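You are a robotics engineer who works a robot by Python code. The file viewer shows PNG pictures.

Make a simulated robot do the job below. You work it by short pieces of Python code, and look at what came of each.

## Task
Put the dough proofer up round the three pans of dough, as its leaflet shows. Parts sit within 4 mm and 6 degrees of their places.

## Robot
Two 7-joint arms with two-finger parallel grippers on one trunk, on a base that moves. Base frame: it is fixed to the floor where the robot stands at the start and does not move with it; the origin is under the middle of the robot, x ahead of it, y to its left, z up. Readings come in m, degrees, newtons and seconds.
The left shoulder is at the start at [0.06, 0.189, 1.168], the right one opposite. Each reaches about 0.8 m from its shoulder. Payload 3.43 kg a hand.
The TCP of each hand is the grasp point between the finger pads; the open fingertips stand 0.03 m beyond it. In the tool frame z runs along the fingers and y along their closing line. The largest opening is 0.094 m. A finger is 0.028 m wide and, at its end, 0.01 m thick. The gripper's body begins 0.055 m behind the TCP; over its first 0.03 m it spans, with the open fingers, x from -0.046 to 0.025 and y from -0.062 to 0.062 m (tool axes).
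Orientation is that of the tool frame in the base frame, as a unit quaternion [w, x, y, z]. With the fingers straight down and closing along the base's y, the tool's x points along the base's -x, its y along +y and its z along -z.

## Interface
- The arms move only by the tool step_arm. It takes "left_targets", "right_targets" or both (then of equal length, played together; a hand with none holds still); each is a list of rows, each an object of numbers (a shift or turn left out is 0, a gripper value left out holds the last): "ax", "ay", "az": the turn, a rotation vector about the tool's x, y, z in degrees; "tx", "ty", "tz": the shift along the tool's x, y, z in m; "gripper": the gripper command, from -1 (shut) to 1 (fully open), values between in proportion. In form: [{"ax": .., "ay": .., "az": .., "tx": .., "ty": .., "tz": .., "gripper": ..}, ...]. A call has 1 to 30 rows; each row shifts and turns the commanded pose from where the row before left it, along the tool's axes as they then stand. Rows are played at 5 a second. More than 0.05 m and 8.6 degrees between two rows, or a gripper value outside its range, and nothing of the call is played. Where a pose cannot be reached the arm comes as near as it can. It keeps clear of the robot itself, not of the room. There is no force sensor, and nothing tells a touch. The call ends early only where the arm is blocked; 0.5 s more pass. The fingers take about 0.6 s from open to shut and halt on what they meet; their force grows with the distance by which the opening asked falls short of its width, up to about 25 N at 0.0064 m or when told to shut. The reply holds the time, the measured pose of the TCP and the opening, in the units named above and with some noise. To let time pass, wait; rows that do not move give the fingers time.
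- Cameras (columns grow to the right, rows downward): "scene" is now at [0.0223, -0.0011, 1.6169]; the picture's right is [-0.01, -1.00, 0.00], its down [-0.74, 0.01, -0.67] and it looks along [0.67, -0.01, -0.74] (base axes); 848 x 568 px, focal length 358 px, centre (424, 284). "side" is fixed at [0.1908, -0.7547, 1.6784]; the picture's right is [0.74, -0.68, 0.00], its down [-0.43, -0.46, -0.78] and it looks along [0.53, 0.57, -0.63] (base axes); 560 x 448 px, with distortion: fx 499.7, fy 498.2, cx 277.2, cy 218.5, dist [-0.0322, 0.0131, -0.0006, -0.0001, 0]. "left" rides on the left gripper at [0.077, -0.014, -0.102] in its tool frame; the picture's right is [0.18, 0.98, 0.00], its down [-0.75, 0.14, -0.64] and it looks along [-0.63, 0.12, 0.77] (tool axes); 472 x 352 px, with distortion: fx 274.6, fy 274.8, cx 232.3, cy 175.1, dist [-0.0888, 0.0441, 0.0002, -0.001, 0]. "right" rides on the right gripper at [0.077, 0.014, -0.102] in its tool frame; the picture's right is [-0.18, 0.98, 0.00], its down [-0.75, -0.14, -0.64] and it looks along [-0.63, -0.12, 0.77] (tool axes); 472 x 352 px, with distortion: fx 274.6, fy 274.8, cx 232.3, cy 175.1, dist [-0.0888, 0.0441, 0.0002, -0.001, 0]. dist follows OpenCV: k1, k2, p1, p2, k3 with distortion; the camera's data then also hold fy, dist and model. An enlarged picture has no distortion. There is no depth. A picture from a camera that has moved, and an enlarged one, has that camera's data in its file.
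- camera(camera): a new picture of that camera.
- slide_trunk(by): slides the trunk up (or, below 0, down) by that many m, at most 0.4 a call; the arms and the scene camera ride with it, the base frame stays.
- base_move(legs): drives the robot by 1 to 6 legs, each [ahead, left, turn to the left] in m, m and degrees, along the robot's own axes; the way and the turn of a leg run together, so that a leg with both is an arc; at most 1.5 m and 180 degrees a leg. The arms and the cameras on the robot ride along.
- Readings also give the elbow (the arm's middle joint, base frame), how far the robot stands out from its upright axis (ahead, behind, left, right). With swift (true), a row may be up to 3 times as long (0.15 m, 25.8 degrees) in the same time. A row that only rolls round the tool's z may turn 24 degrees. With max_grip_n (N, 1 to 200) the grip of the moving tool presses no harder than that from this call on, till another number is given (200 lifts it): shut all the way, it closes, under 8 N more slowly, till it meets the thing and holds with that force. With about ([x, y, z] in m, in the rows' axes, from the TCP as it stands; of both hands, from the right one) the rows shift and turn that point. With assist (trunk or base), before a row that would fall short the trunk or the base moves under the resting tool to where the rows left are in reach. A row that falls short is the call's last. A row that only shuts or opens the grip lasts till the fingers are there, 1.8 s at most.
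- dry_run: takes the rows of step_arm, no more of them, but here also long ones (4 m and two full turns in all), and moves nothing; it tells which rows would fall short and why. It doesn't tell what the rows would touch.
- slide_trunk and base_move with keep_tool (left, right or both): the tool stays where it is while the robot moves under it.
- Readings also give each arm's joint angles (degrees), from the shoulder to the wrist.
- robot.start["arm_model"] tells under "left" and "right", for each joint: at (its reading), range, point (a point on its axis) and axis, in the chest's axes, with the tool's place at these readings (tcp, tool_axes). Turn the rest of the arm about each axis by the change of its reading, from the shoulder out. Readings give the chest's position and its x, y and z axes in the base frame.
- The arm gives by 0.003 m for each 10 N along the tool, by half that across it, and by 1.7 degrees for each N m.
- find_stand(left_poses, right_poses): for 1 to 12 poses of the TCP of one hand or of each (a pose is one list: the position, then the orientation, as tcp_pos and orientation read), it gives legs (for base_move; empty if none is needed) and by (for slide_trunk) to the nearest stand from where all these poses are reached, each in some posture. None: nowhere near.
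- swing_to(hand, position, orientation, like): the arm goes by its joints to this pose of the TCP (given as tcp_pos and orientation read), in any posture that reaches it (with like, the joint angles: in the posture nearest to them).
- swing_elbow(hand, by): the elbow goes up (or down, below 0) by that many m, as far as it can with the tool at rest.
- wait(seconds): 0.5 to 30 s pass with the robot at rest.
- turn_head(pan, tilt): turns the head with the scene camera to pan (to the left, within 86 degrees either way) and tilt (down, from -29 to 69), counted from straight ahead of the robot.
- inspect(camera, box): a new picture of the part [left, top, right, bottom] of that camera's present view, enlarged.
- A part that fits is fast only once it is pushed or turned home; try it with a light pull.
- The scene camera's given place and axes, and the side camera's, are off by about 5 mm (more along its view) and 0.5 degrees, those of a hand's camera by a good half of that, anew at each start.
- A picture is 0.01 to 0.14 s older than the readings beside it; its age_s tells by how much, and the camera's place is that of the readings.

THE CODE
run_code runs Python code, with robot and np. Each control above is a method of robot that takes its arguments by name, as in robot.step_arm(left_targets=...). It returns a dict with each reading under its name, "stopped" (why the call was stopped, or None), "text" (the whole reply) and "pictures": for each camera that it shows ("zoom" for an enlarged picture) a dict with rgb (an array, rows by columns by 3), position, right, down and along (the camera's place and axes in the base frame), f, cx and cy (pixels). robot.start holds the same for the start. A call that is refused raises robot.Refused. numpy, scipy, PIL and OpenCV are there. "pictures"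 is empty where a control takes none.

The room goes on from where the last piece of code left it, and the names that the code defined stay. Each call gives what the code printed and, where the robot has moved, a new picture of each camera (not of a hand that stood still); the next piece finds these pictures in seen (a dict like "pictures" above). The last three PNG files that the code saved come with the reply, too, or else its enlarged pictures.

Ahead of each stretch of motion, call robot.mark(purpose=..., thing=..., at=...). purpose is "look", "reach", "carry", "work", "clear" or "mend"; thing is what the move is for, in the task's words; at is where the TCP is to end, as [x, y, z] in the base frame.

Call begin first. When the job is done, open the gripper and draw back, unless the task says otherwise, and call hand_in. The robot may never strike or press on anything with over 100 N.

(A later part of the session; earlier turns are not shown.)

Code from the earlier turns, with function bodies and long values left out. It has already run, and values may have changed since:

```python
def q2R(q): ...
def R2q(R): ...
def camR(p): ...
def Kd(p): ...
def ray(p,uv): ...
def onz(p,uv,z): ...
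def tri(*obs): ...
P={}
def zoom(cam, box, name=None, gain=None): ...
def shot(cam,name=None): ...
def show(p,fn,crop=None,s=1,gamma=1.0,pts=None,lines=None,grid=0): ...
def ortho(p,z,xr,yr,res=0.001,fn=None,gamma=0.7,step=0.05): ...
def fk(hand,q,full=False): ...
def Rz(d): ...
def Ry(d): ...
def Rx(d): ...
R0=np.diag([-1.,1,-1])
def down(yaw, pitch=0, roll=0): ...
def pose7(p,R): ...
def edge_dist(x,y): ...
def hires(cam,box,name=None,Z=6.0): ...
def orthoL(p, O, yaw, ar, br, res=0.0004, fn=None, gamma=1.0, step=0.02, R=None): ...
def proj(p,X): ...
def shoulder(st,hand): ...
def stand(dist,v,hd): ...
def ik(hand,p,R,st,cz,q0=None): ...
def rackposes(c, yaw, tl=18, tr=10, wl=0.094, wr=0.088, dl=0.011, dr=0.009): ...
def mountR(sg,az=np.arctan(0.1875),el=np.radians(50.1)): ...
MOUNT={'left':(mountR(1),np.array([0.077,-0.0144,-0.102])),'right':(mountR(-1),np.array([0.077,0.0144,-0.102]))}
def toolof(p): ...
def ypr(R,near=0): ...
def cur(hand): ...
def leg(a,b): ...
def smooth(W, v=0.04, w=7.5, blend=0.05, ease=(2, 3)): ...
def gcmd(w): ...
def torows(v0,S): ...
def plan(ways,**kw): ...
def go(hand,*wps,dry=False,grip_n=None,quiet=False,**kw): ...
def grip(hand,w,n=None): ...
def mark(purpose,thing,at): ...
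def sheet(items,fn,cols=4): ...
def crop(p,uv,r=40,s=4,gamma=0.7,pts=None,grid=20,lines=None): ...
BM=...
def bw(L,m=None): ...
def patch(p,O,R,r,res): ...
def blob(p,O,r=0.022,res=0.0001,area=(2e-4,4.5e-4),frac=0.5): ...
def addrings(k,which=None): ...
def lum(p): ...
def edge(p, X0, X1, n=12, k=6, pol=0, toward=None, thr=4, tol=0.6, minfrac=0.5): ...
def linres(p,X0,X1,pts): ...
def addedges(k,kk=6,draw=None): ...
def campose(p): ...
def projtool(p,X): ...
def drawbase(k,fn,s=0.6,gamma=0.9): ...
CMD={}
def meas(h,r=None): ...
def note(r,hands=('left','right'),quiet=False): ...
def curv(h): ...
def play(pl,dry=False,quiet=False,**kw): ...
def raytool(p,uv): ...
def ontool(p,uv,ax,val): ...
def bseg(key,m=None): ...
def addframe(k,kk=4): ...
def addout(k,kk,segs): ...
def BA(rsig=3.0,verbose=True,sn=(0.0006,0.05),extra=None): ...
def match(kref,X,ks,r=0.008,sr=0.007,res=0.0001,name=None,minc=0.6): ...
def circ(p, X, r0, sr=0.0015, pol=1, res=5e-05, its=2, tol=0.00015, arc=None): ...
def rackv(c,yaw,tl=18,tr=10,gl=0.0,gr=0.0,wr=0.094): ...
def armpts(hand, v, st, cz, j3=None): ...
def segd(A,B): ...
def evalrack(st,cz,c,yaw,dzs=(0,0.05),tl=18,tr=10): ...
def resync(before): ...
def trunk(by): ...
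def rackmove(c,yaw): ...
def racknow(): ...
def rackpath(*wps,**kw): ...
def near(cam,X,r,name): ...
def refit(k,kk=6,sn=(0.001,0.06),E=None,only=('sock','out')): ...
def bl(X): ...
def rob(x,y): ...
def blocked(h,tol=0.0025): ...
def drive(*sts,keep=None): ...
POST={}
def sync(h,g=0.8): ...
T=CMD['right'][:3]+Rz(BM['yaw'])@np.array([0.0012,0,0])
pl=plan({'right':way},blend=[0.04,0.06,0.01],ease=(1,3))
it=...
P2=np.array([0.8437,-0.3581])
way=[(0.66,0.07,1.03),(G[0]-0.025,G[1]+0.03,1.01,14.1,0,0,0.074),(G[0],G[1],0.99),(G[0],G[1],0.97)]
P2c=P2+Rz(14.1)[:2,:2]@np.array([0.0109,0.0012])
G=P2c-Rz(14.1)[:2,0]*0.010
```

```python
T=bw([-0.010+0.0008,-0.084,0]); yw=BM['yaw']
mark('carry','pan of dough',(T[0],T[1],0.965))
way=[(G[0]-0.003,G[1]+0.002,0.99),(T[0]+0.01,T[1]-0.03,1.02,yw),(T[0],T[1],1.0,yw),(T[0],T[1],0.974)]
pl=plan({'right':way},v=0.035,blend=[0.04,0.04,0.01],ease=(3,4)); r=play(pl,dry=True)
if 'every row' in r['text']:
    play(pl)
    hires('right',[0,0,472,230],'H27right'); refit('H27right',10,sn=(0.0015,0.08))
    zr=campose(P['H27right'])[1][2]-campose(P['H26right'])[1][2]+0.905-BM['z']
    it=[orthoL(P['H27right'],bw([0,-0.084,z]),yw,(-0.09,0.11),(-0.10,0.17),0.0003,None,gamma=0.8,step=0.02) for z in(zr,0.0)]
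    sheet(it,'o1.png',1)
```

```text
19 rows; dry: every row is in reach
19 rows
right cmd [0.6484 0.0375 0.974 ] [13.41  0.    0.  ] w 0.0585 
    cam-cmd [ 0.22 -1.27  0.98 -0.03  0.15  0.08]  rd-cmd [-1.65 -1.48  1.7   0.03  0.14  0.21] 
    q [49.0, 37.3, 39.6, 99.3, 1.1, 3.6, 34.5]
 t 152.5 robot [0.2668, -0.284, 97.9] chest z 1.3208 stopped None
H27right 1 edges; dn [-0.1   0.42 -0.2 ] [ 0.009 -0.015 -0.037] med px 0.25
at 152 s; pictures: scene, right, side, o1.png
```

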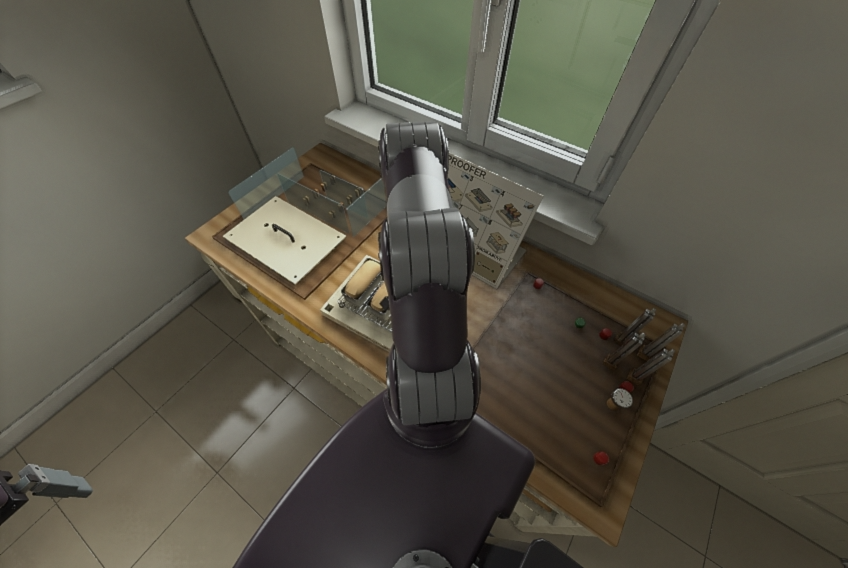

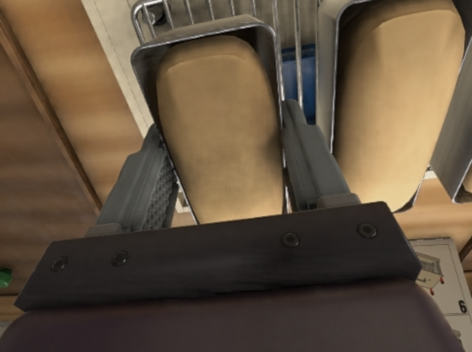

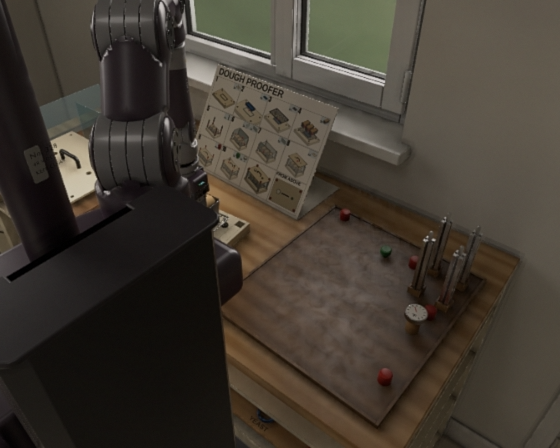

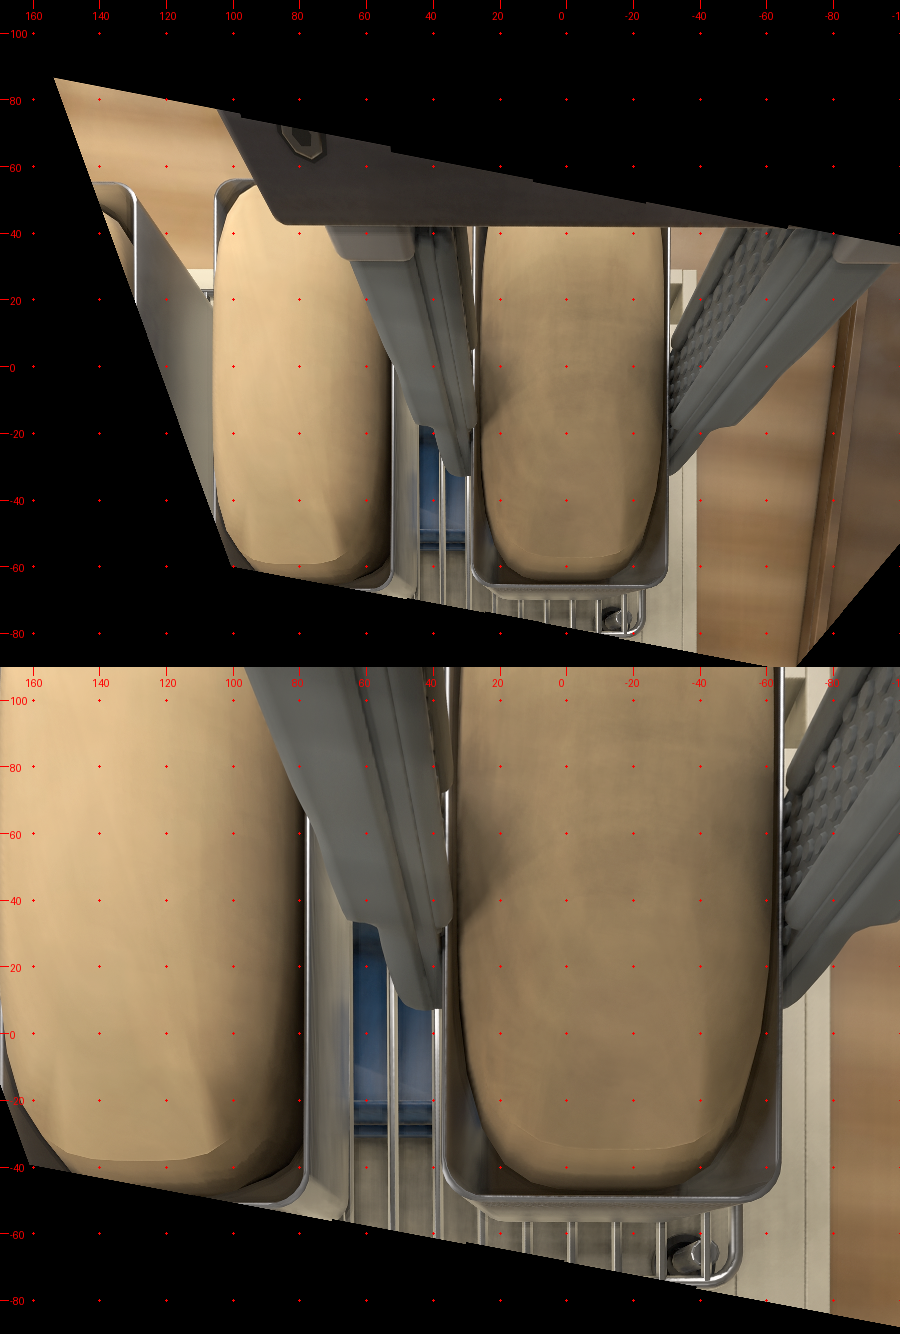

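```python
T=CMD['right'][:3]+Rz(BM['yaw'])@np.array([0.0,0.001,0])
mark('carry','pan of dough',(T[0],T[1],0.9645))
go('right',(T[0],T[1],0.9643),v=0.004,ease=(0,1))
mark('clear','pan of dough',(T[0],T[1],1.02))
grip('right',0.070)
go('right',(None,None,1.02),v=0.03,ease=(1,0),quiet=True)
hires('right',[0,0,472,230],'H28right')
it=[]
for n,X in POST.items():
    for k in('H21scene','H0side'):
        it.append(orthoL(P[k],(X[0],X[1],1.0095),6.5,(-0.02,0.02),(-0.02,0.02),0.00012,None,gamma=0.8,step=0.005))
sheet(it[0::2]+it[1::2],'o1.png',4)
orthoL(P['H28right'],bw([0,0,0.0725]),BM['yaw'],(-0.09,0.09),(-0.14,0.14),0.0003,'o2.png',gamma=0.8)
```

```text
3 rows
right cmd [0.6481 0.0384 0.9643] [13.41  0.    0.  ] w 0.0585 
    cam-cmd [-0.12  0.58  0.63 -0.01  0.12  0.13]  rd-cmd [ 0.18 -1.95  0.    0.03  0.14  0.21] 
    q [48.9, 39.4, 39.8, 97.6, 1.3, 3.0, 34.4]
 t 153.3 robot [0.2668, -0.284, 97.9] chest z 1.3209 stopped None
right cmd [0.6481 0.0384 0.9643] [13.41  0.    0.  ] w 0.0701 
    cam-cmd [-0.3   0.85  0.57 -0.01  0.06  0.08]  rd-cmd [-0.02 -1.65  0.    0.03  0.01  0.11] 
    q [48.9, 39.5, 39.7, 97.5, 1.1, 3.2, 34.7]
 t 153.9 robot [0.2668, -0.284, 97.9] chest z 1.3209 stopped None
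at 155 s; pictures: scene, right, side, o1.png, o2.png
```

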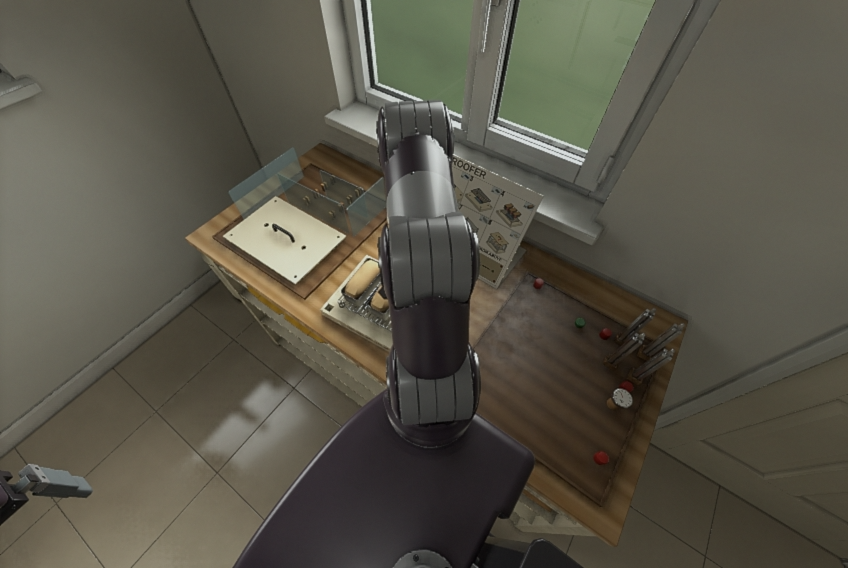

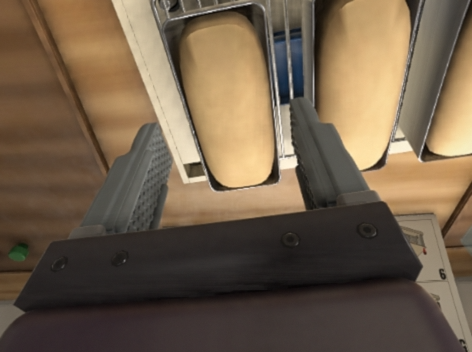

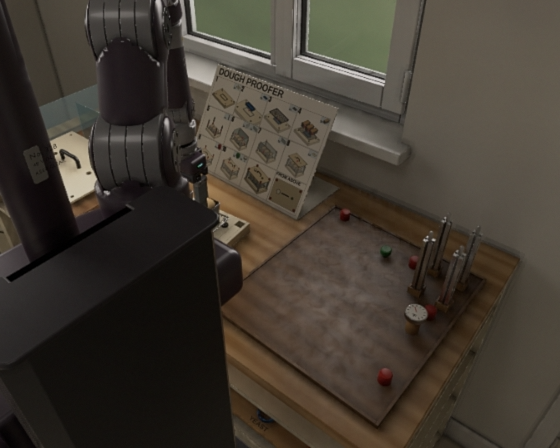

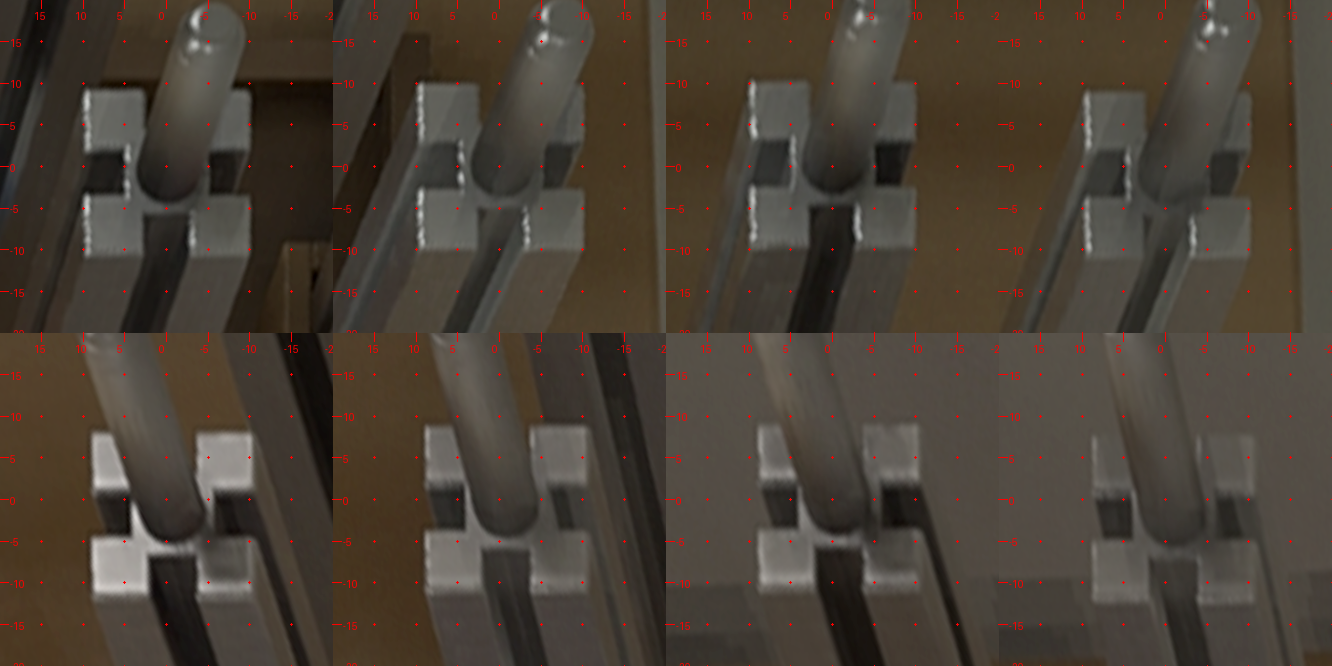

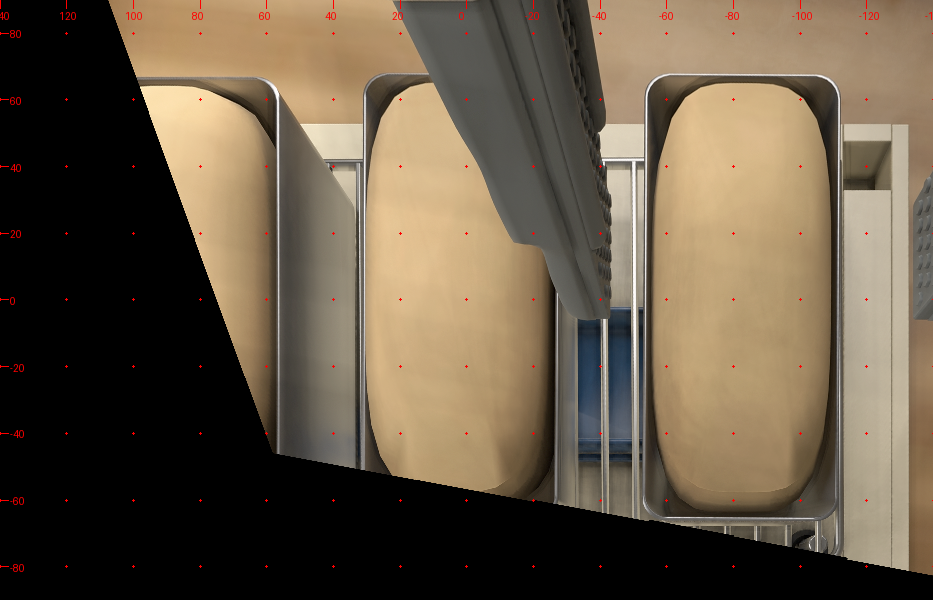

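```python
def postpre(n,back=0.025,z=1.035):
    X=POST[n][:2]-Rz(6.5)[:2,0]*(back+0.001); return (X[0],X[1],z,6.5,0,0,0.04)
pre=postpre('NL'); print(pre)
way=[(0.68,-0.02,1.04),(pre[0]-0.05,pre[1]+0.01,1.045,6.5,0,0,0.04),pre]
pl=plan({'right':way},blend=[0.04,0.05],ease=(1,3)); r=play(pl,dry=True)
if 'every row' in r['text']:
    mark('reach','post',(POST['NL'][0],POST['NL'][1],0.985)); play(pl)
    hires('right',[100,0,340,230],'H29right')
    show(P['H29right'],'o1.png',s=0.7,gamma=0.7,grid=100)
    orthoL(P['H29right'],(POST['NL'][0],POST['NL'][1],1.0085),6.5,(-0.02,0.02),(-0.025,0.025),0.00006,'o2.png',gamma=0.8,step=0.005)
```

```text
(np.float64(0.8958073859508678), np.float64(-0.4168243449675041), 1.035, 6.5, 0, 0, 0.04)
16 rows; dry: every row is in reach
16 rows
right cmd [ 0.8958 -0.4168  1.035 ] [6.5 0.  0. ] w 0.0404 
    cam-cmd [ 0.01 -1.22  0.41  0.13 -0.11  0.17]  rd-cmd [-0.11  0.82  1.3   0.27 -0.11  0.12] 
    q [123.6, 56.8, 16.7, 64.3, 0.0, 42.3, -32.4]
 t 159.5 robot [0.2668, -0.284, 97.9] chest z 1.3207 stopped None
at 159 s; pictures: scene, right, side, o1.png, o2.png
```

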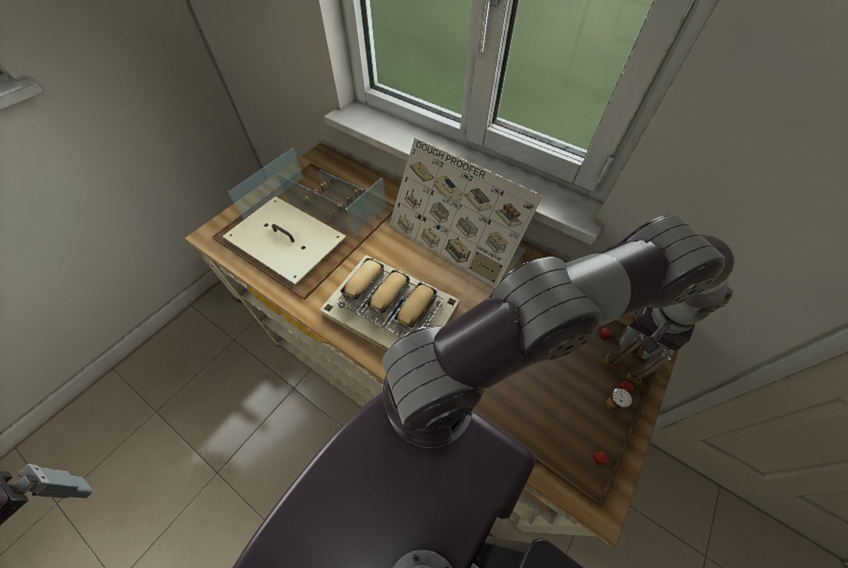

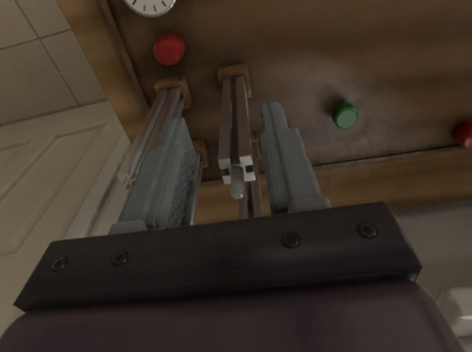

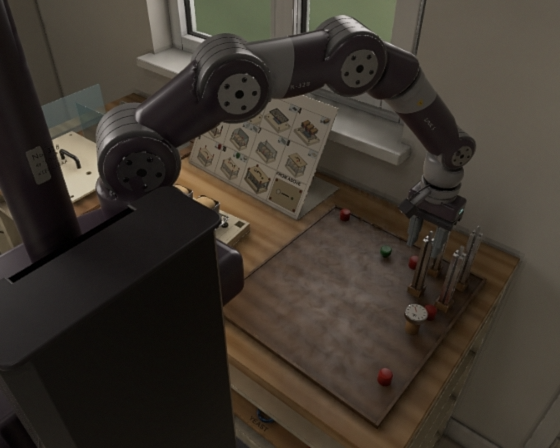

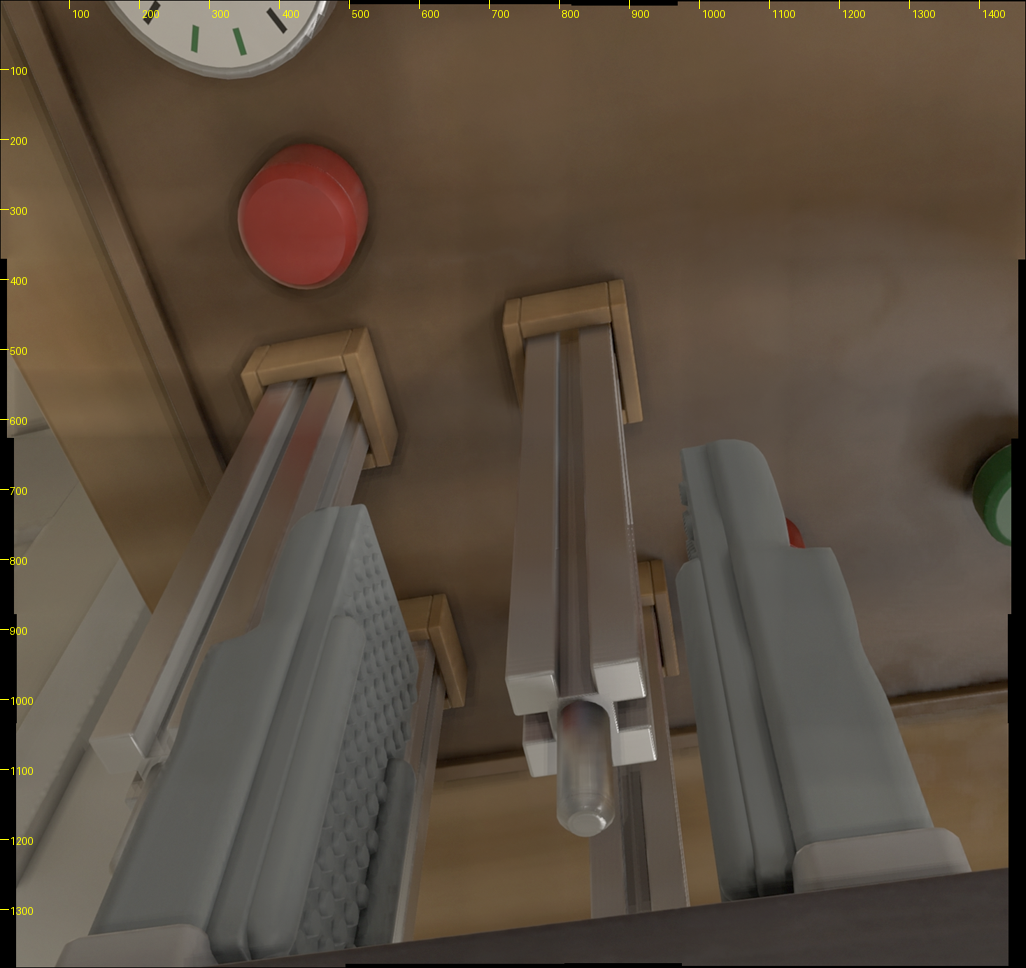

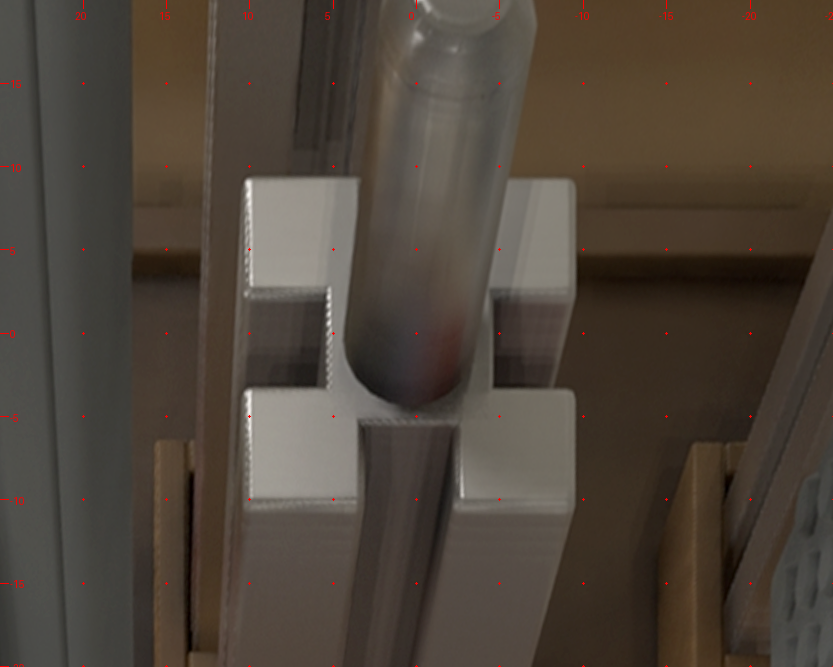

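```python
def handpic(p):
    q={k:v for k,v in p.items() if k not in('dn','E')}; Rm,tm=MOUNT[p['cam']]; R=R0@Rm
    q.update(position=R0@tm,right=R[:,0],down=R[:,1],along=R[:,2]); q['L']=lum(p); return q
def tohand(h,d): return CMD[h][:3]+down(*CMD[h][3:6])@R0@np.array(d)
hires('scene',[310,245,470,350],'H29scene')
t,R=toolof(P['H29right']); X=np.r_[POST['NL'][:2],0]+Rz(6.5)@np.array([0.0001,0.00045,0]); G=X+(CMD['right'][:3]-t)
mark('reach','post',(G[0],G[1],0.985))
go('right',(G[0]-0.004,G[1]-0.0004,1.0,6.4),(G[0],G[1],0.985),v=0.015,blend=0.01)
if not blocked('right'):
    grip('right',0,n=200)
    hires('right',[160,0,310,230],'H30right')
    show(P['H30right'],'o1.png',s=0.7,gamma=0.7,grid=100)
```

```text
7 rows
right cmd [ 0.9217 -0.4122  0.985 ] [6.4 0.  0. ] w 0.0404 
    cam-cmd [ 0.4  -0.08  0.45  0.37 -0.08  0.14]  rd-cmd [ 1.12 -0.6   1.2   0.37 -0.1   0.24] 
    q [121.9, 69.3, 13.4, 53.3, 0.0, 44.2, -30.6]
 t 161.3 robot [0.2668, -0.284, 97.9] chest z 1.3207 stopped None
right cmd [ 0.9217 -0.4122  0.985 ] [6.4 0.  0. ] w 0.022 
    cam-cmd [ 1.25 -0.59 -0.96 -0.35 -0.24  0.14]  rd-cmd [ 0.62 -0.7   1.2  -0.21 -0.22  0.13] 
    q [121.9, 69.4, 13.3, 53.1, 0.0, 44.3, -30.0]
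 t 161.8 robot [0.2668, -0.284, 97.9] chest z 1.3207 stopped None
at 162 s; pictures: scene, right, side, o1.png
```

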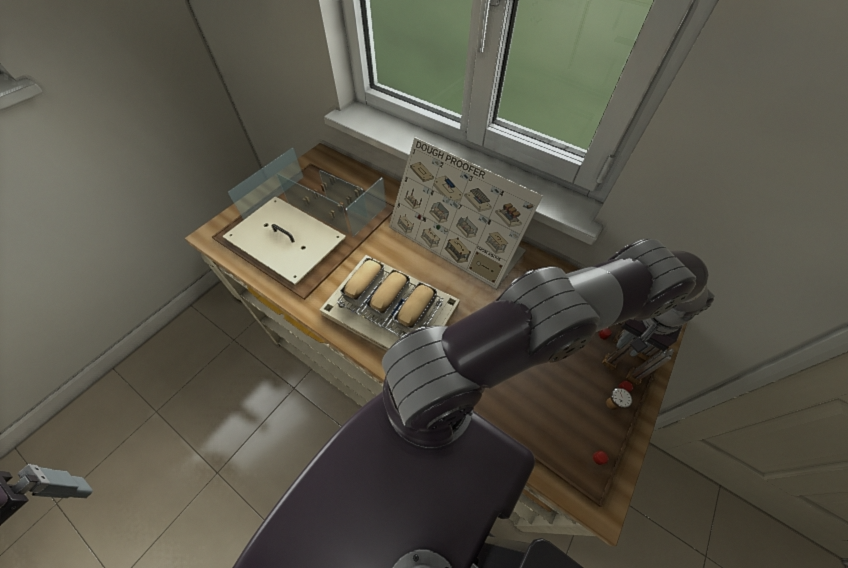

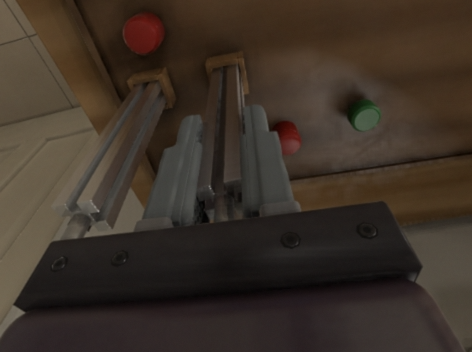

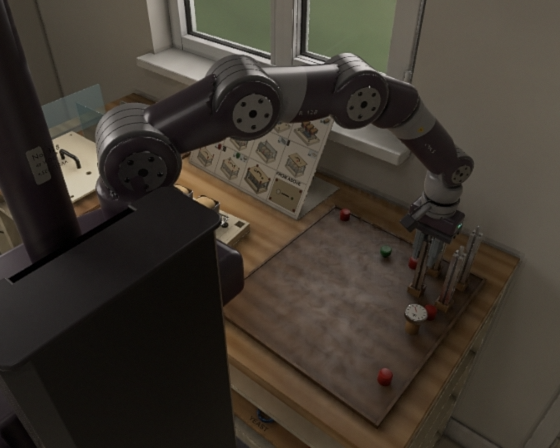

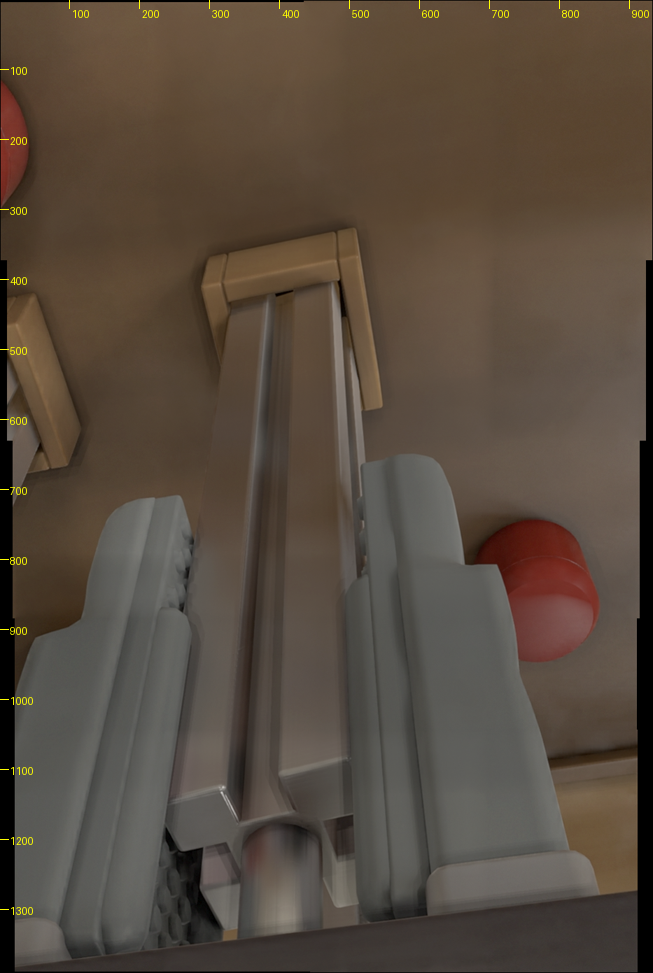

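```python
q=handpic(P['H30right'])
it=[orthoL(q,(0,0,0.023),0,(-0.025,0.02),(-0.03,0.03),0.00008,None,gamma=0.6,step=0.005),orthoL(q,(0,0,-0.112),0,(-0.025,0.02),(-0.025,0.025),0.00008,None,gamma=0.6,step=0.005)]
sheet(it,'o1.png',2)
near('side',np.array([[0.92,-0.41,0.85],[0.92,-0.41,1.05]]),22,'H30side'); show(P['H30side'],'o2.png',s=1.5,gamma=0.6)
show(P['H0right'],'o3.png',crop=(250,300,800,1000),s=1.4,gamma=0.7,grid=100)
```

```text
at 162 s; pictures: o1.png, o2.png, o3.png
```

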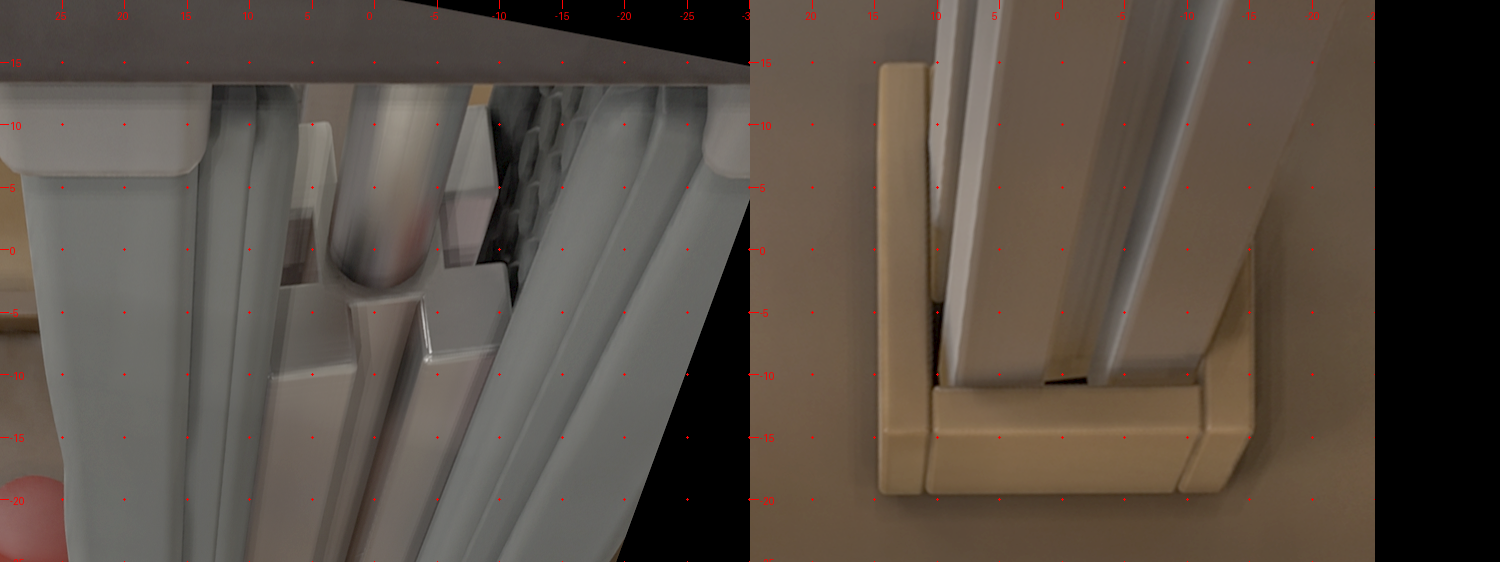

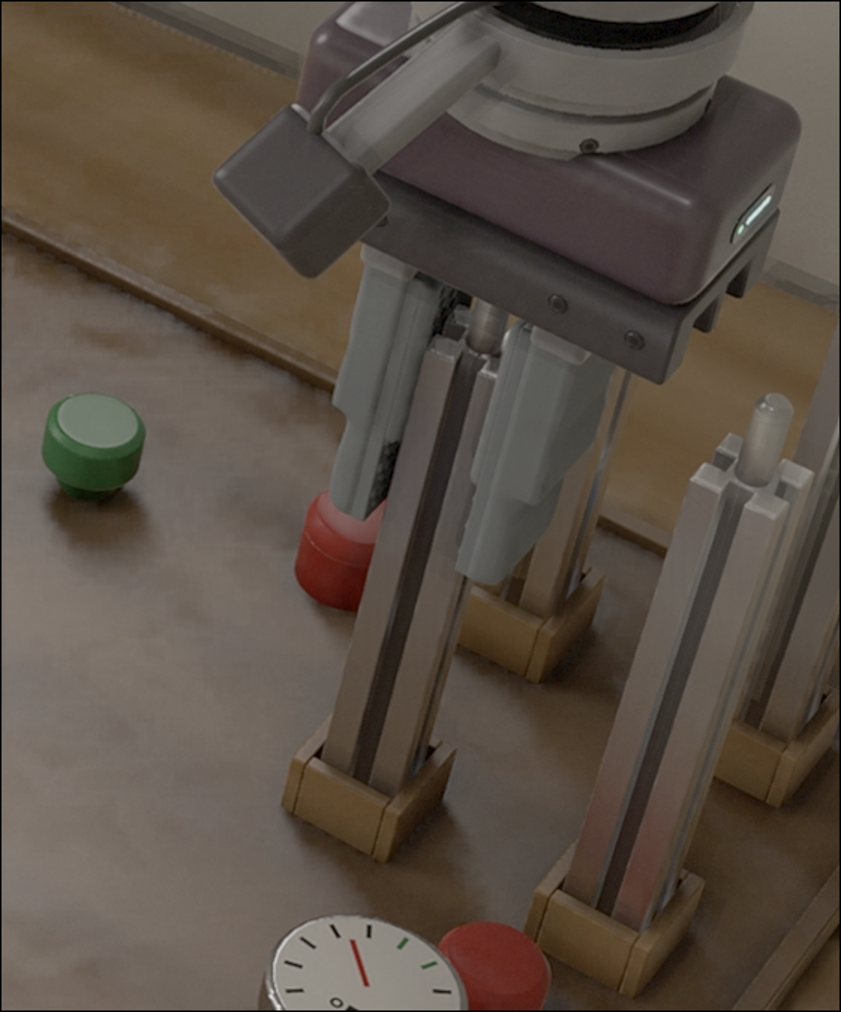

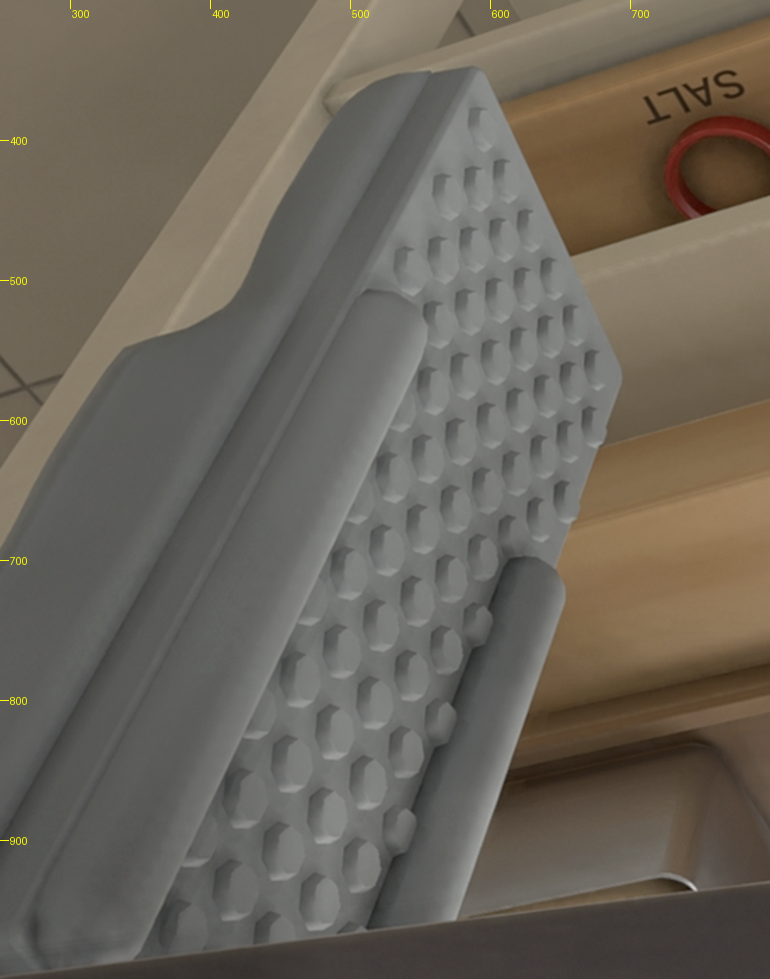

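```python
mark('mend','post',(CMD['right'][0],CMD['right'][1],1.019))
grip('right',0.04)
go('right',(None,None,1.0185),v=0.015)
hires('right',[160,0,310,230],'H31right'); q=handpic(P['H31right']); t,R=toolof(P['H31right'])
it=[orthoL(q,(0,0,1.008-t[2]),0,(-0.025,0.02),(-0.03,0.03),0.00008,None,gamma=0.6,step=0.005),orthoL(q,(0,0,0.873-t[2]),0,(-0.025,0.02),(-0.025,0.025),0.00008,None,gamma=0.6,step=0.005)]
sheet(it,'o1.png',2)
```

```text
right cmd [ 0.9217 -0.4122  0.985 ] [6.4 0.  0. ] w 0.0402 
    cam-cmd [ 1.06 -0.03  0.12  0.02 -0.26  0.12]  rd-cmd [ 1.42  0.2   1.    0.02 -0.22  0.13] 
    q [121.9, 69.4, 13.4, 53.3, 0.0, 44.2, -30.2]
 t 162.4 robot [0.2668, -0.284, 97.9] chest z 1.3207 stopped None
5 rows
right cmd [ 0.9217 -0.4122  1.0185] [6.4 0.  0. ] w 0.0402 
    cam-cmd [ 1.51 -1.9  -0.47  0.04 -0.19  0.06]  rd-cmd [ 2.12 -2.4  -0.6   0.14 -0.22  0.13] 
    q [121.9, 64.4, 13.5, 56.2, 0.0, 46.0, -30.5]
 t 163.8 robot [0.2668, -0.284, 97.9] chest z 1.3207 stopped None
at 164 s; pictures: scene, right, side, o1.png
```

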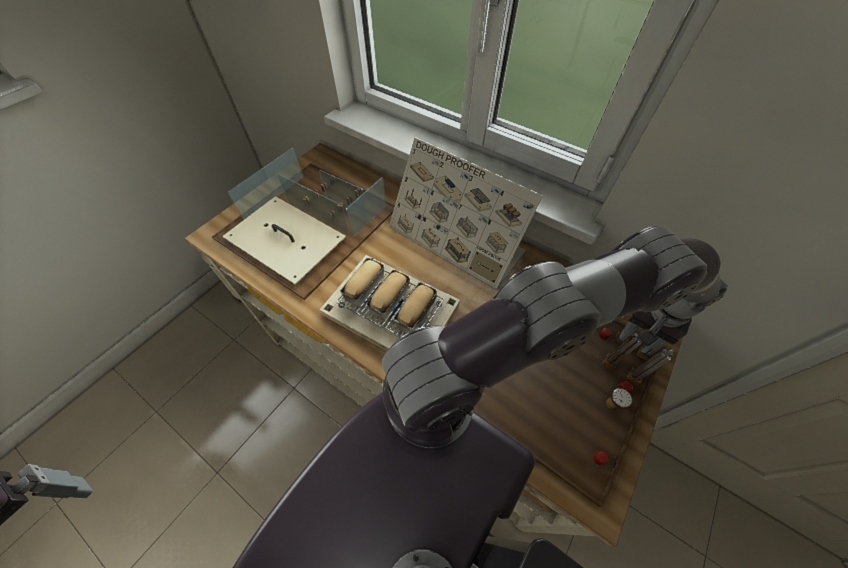

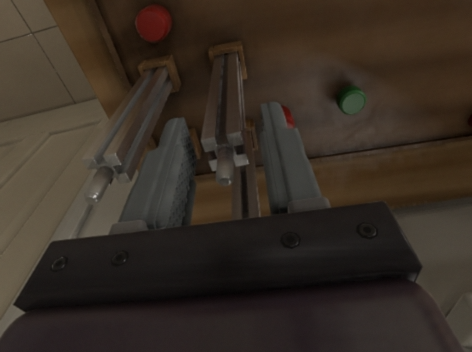

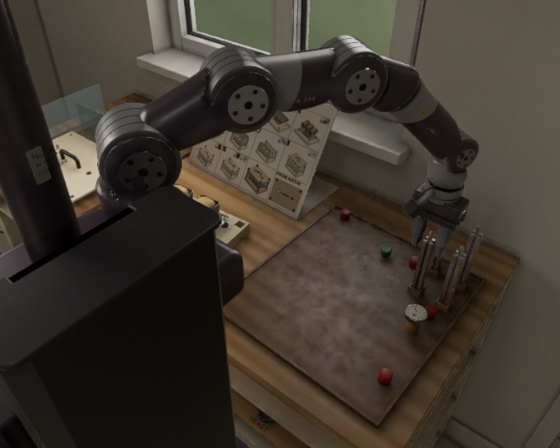

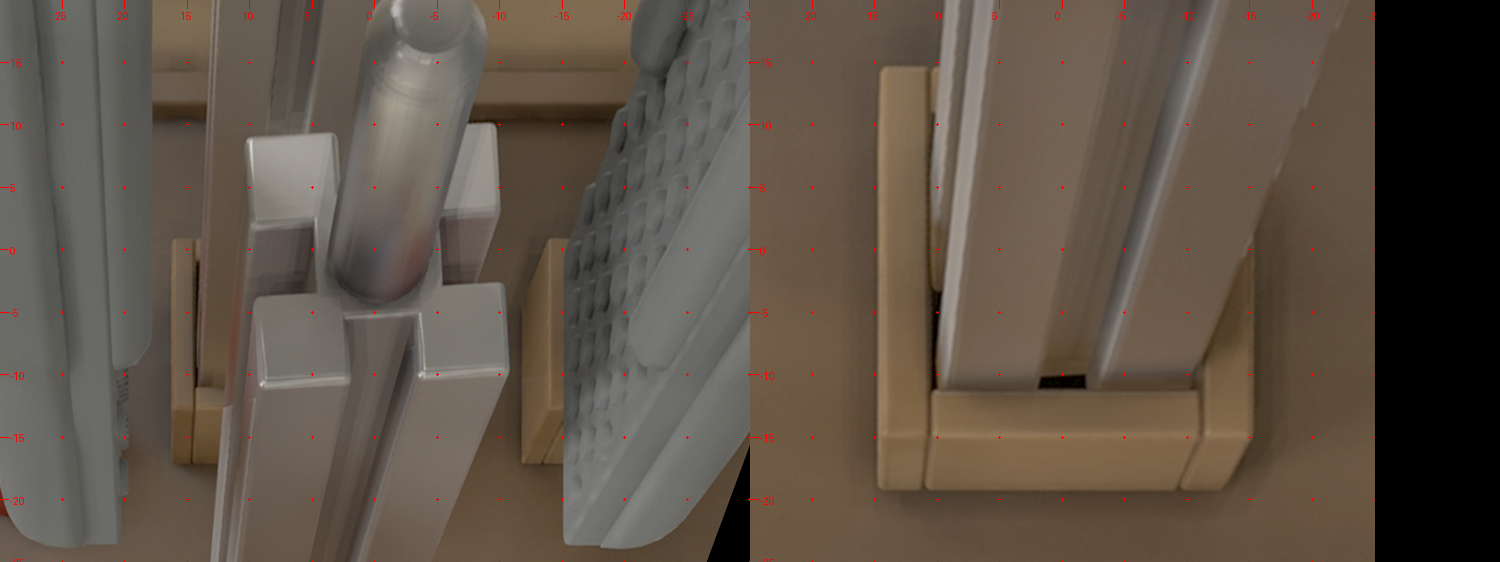

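```python
T=tohand('right',[-0.0005,-0.0002,-0.001]); mark('reach','post',T)
go('right',(T[0],T[1],T[2],9.6,0,0,0.03),v=0.01,w=3,ease=(0,0))
grip('right',0,n=25)
hires('right',[160,0,310,230],'H32right'); q=handpic(P['H32right']); t,R=toolof(P['H32right'])
it=[orthoL(q,(0,0,1.008-t[2]),0,(-0.025,0.02),(-0.03,0.03),0.00008,None,gamma=0.6,step=0.005),orthoL(q,(0,0,0.873-t[2]),0,(-0.025,0.02),(-0.025,0.025),0.00008,None,gamma=0.6,step=0.005)]
sheet(it,'o1.png',2)
```

```text
2 rows
right cmd [ 0.9212 -0.4125  1.0175] [9.6 0.  0. ] w 0.0301 
    cam-cmd [ 0.68 -0.09 -0.55 -0.13 -0.19  0.02]  rd-cmd [ 1.39 -0.84 -0.1   0.04 -0.1   0.12] 
    q [121.9, 64.3, 13.7, 56.5, -0.1, 45.7, -33.4]
 t 164.6 robot [0.2668, -0.284, 97.9] chest z 1.3207 stopped None
right cmd [ 0.9212 -0.4125  1.0175] [9.6 0.  0. ] w 0.0194 
    cam-cmd [-0.34 -0.37 -0.07 -0.05 -0.19  0.08]  rd-cmd [ 1.29 -1.34 -0.4  -0.08 -0.1   0.12] 
    q [122.0, 64.4, 13.6, 56.3, 0.0, 45.9, -33.5]
 t 165.2 robot [0.2668, -0.284, 97.9] chest z 1.3207 stopped None
at 165 s; pictures: scene, right, side, o1.png
```

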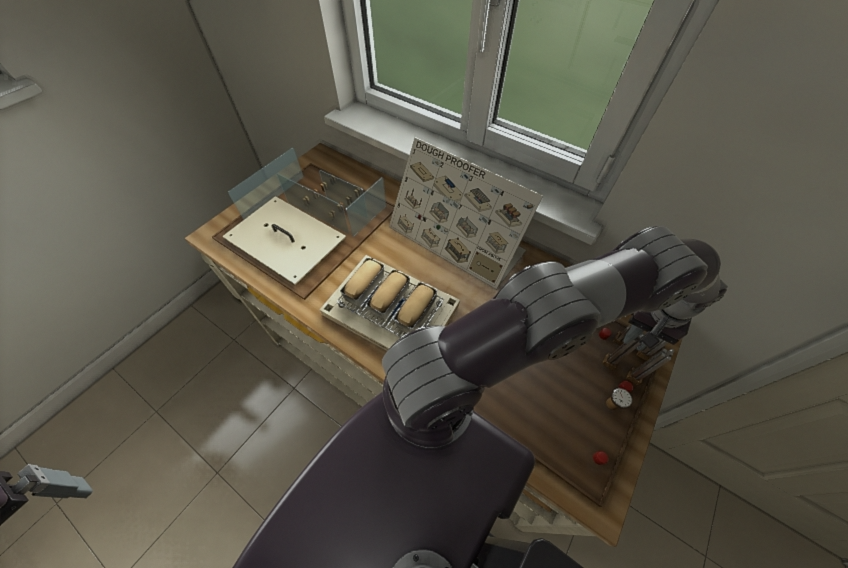

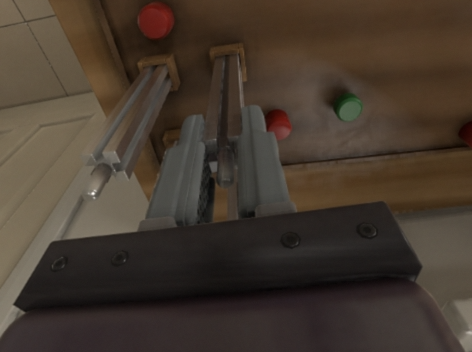

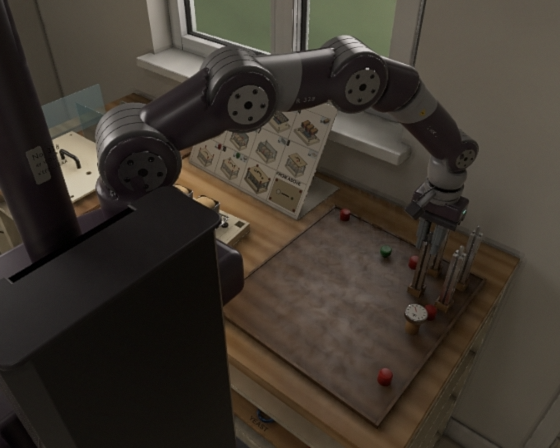

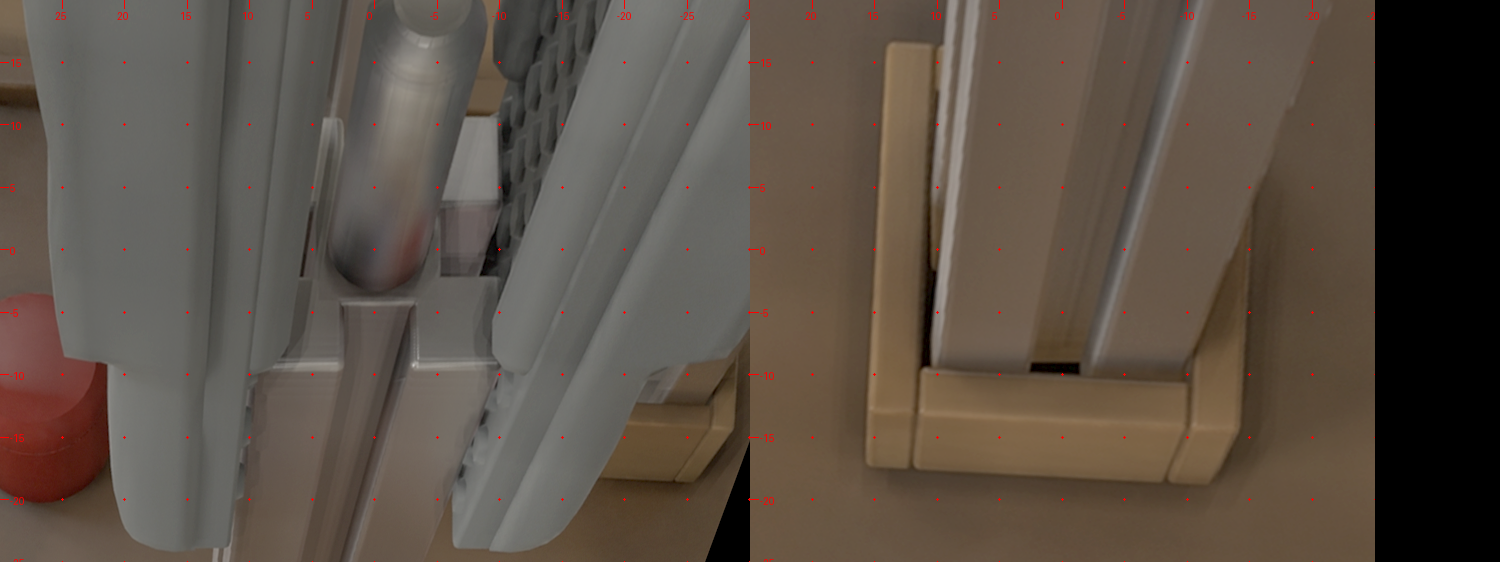

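```python
SOCK={'FL':(-1,1),'BL':(1,1),'FR':(-1,-1),'BR':(1,-1)}
def sock(n): return bw([SOCK[n][0]*0.095,SOCK[n][1]*0.145,0])
mark('carry','post',sock('BL')+[0,0,0.137])
trunk(0.045)
hires('right',[160,0,310,230],'H33right'); t,R=toolof(P['H33right'])
near('side',np.array([[0.92,-0.41,0.88],[0.92,-0.41,1.06]]),18,'H33side'); show(P['H33side'],'o2.png',s=1.8,gamma=0.6,grid=50)
show(P['H33right'],'o1.png',crop=(200,200,650,750),s=2,gamma=0.6,grid=50)
```

```text
left cmd [0.0005 0.0426 1.295 ] [98.17  0.    0.  ] w 0.0942 
    cam-cmd [ 2.   -2.72  0.5   0.15  0.18 -0.01]  rd-cmd [ 1.61 -3.05 -0.24  0.02  0.09  0.08] 
    q [5.2, -11.9, 39.6, 102.2, 0.0, 50.0, -5.0]
right cmd [ 0.9212 -0.4125  1.0625] [9.6 0.  0. ] w 0.0194 
    cam-cmd [ 1.46 -0.22 -1.32  0.02 -0.31  0.02]  rd-cmd [ 1.09 -2.34  0.6  -0.08 -0.22  0.13] 
    q [122.0, 65.7, 10.9, 58.1, -0.1, 45.4, -33.4]
 t 166.3 robot [0.2668, -0.284, 97.9] chest z 1.3664 stopped None
at 166 s; pictures: scene, right, left, side, o2.png, o1.png
```

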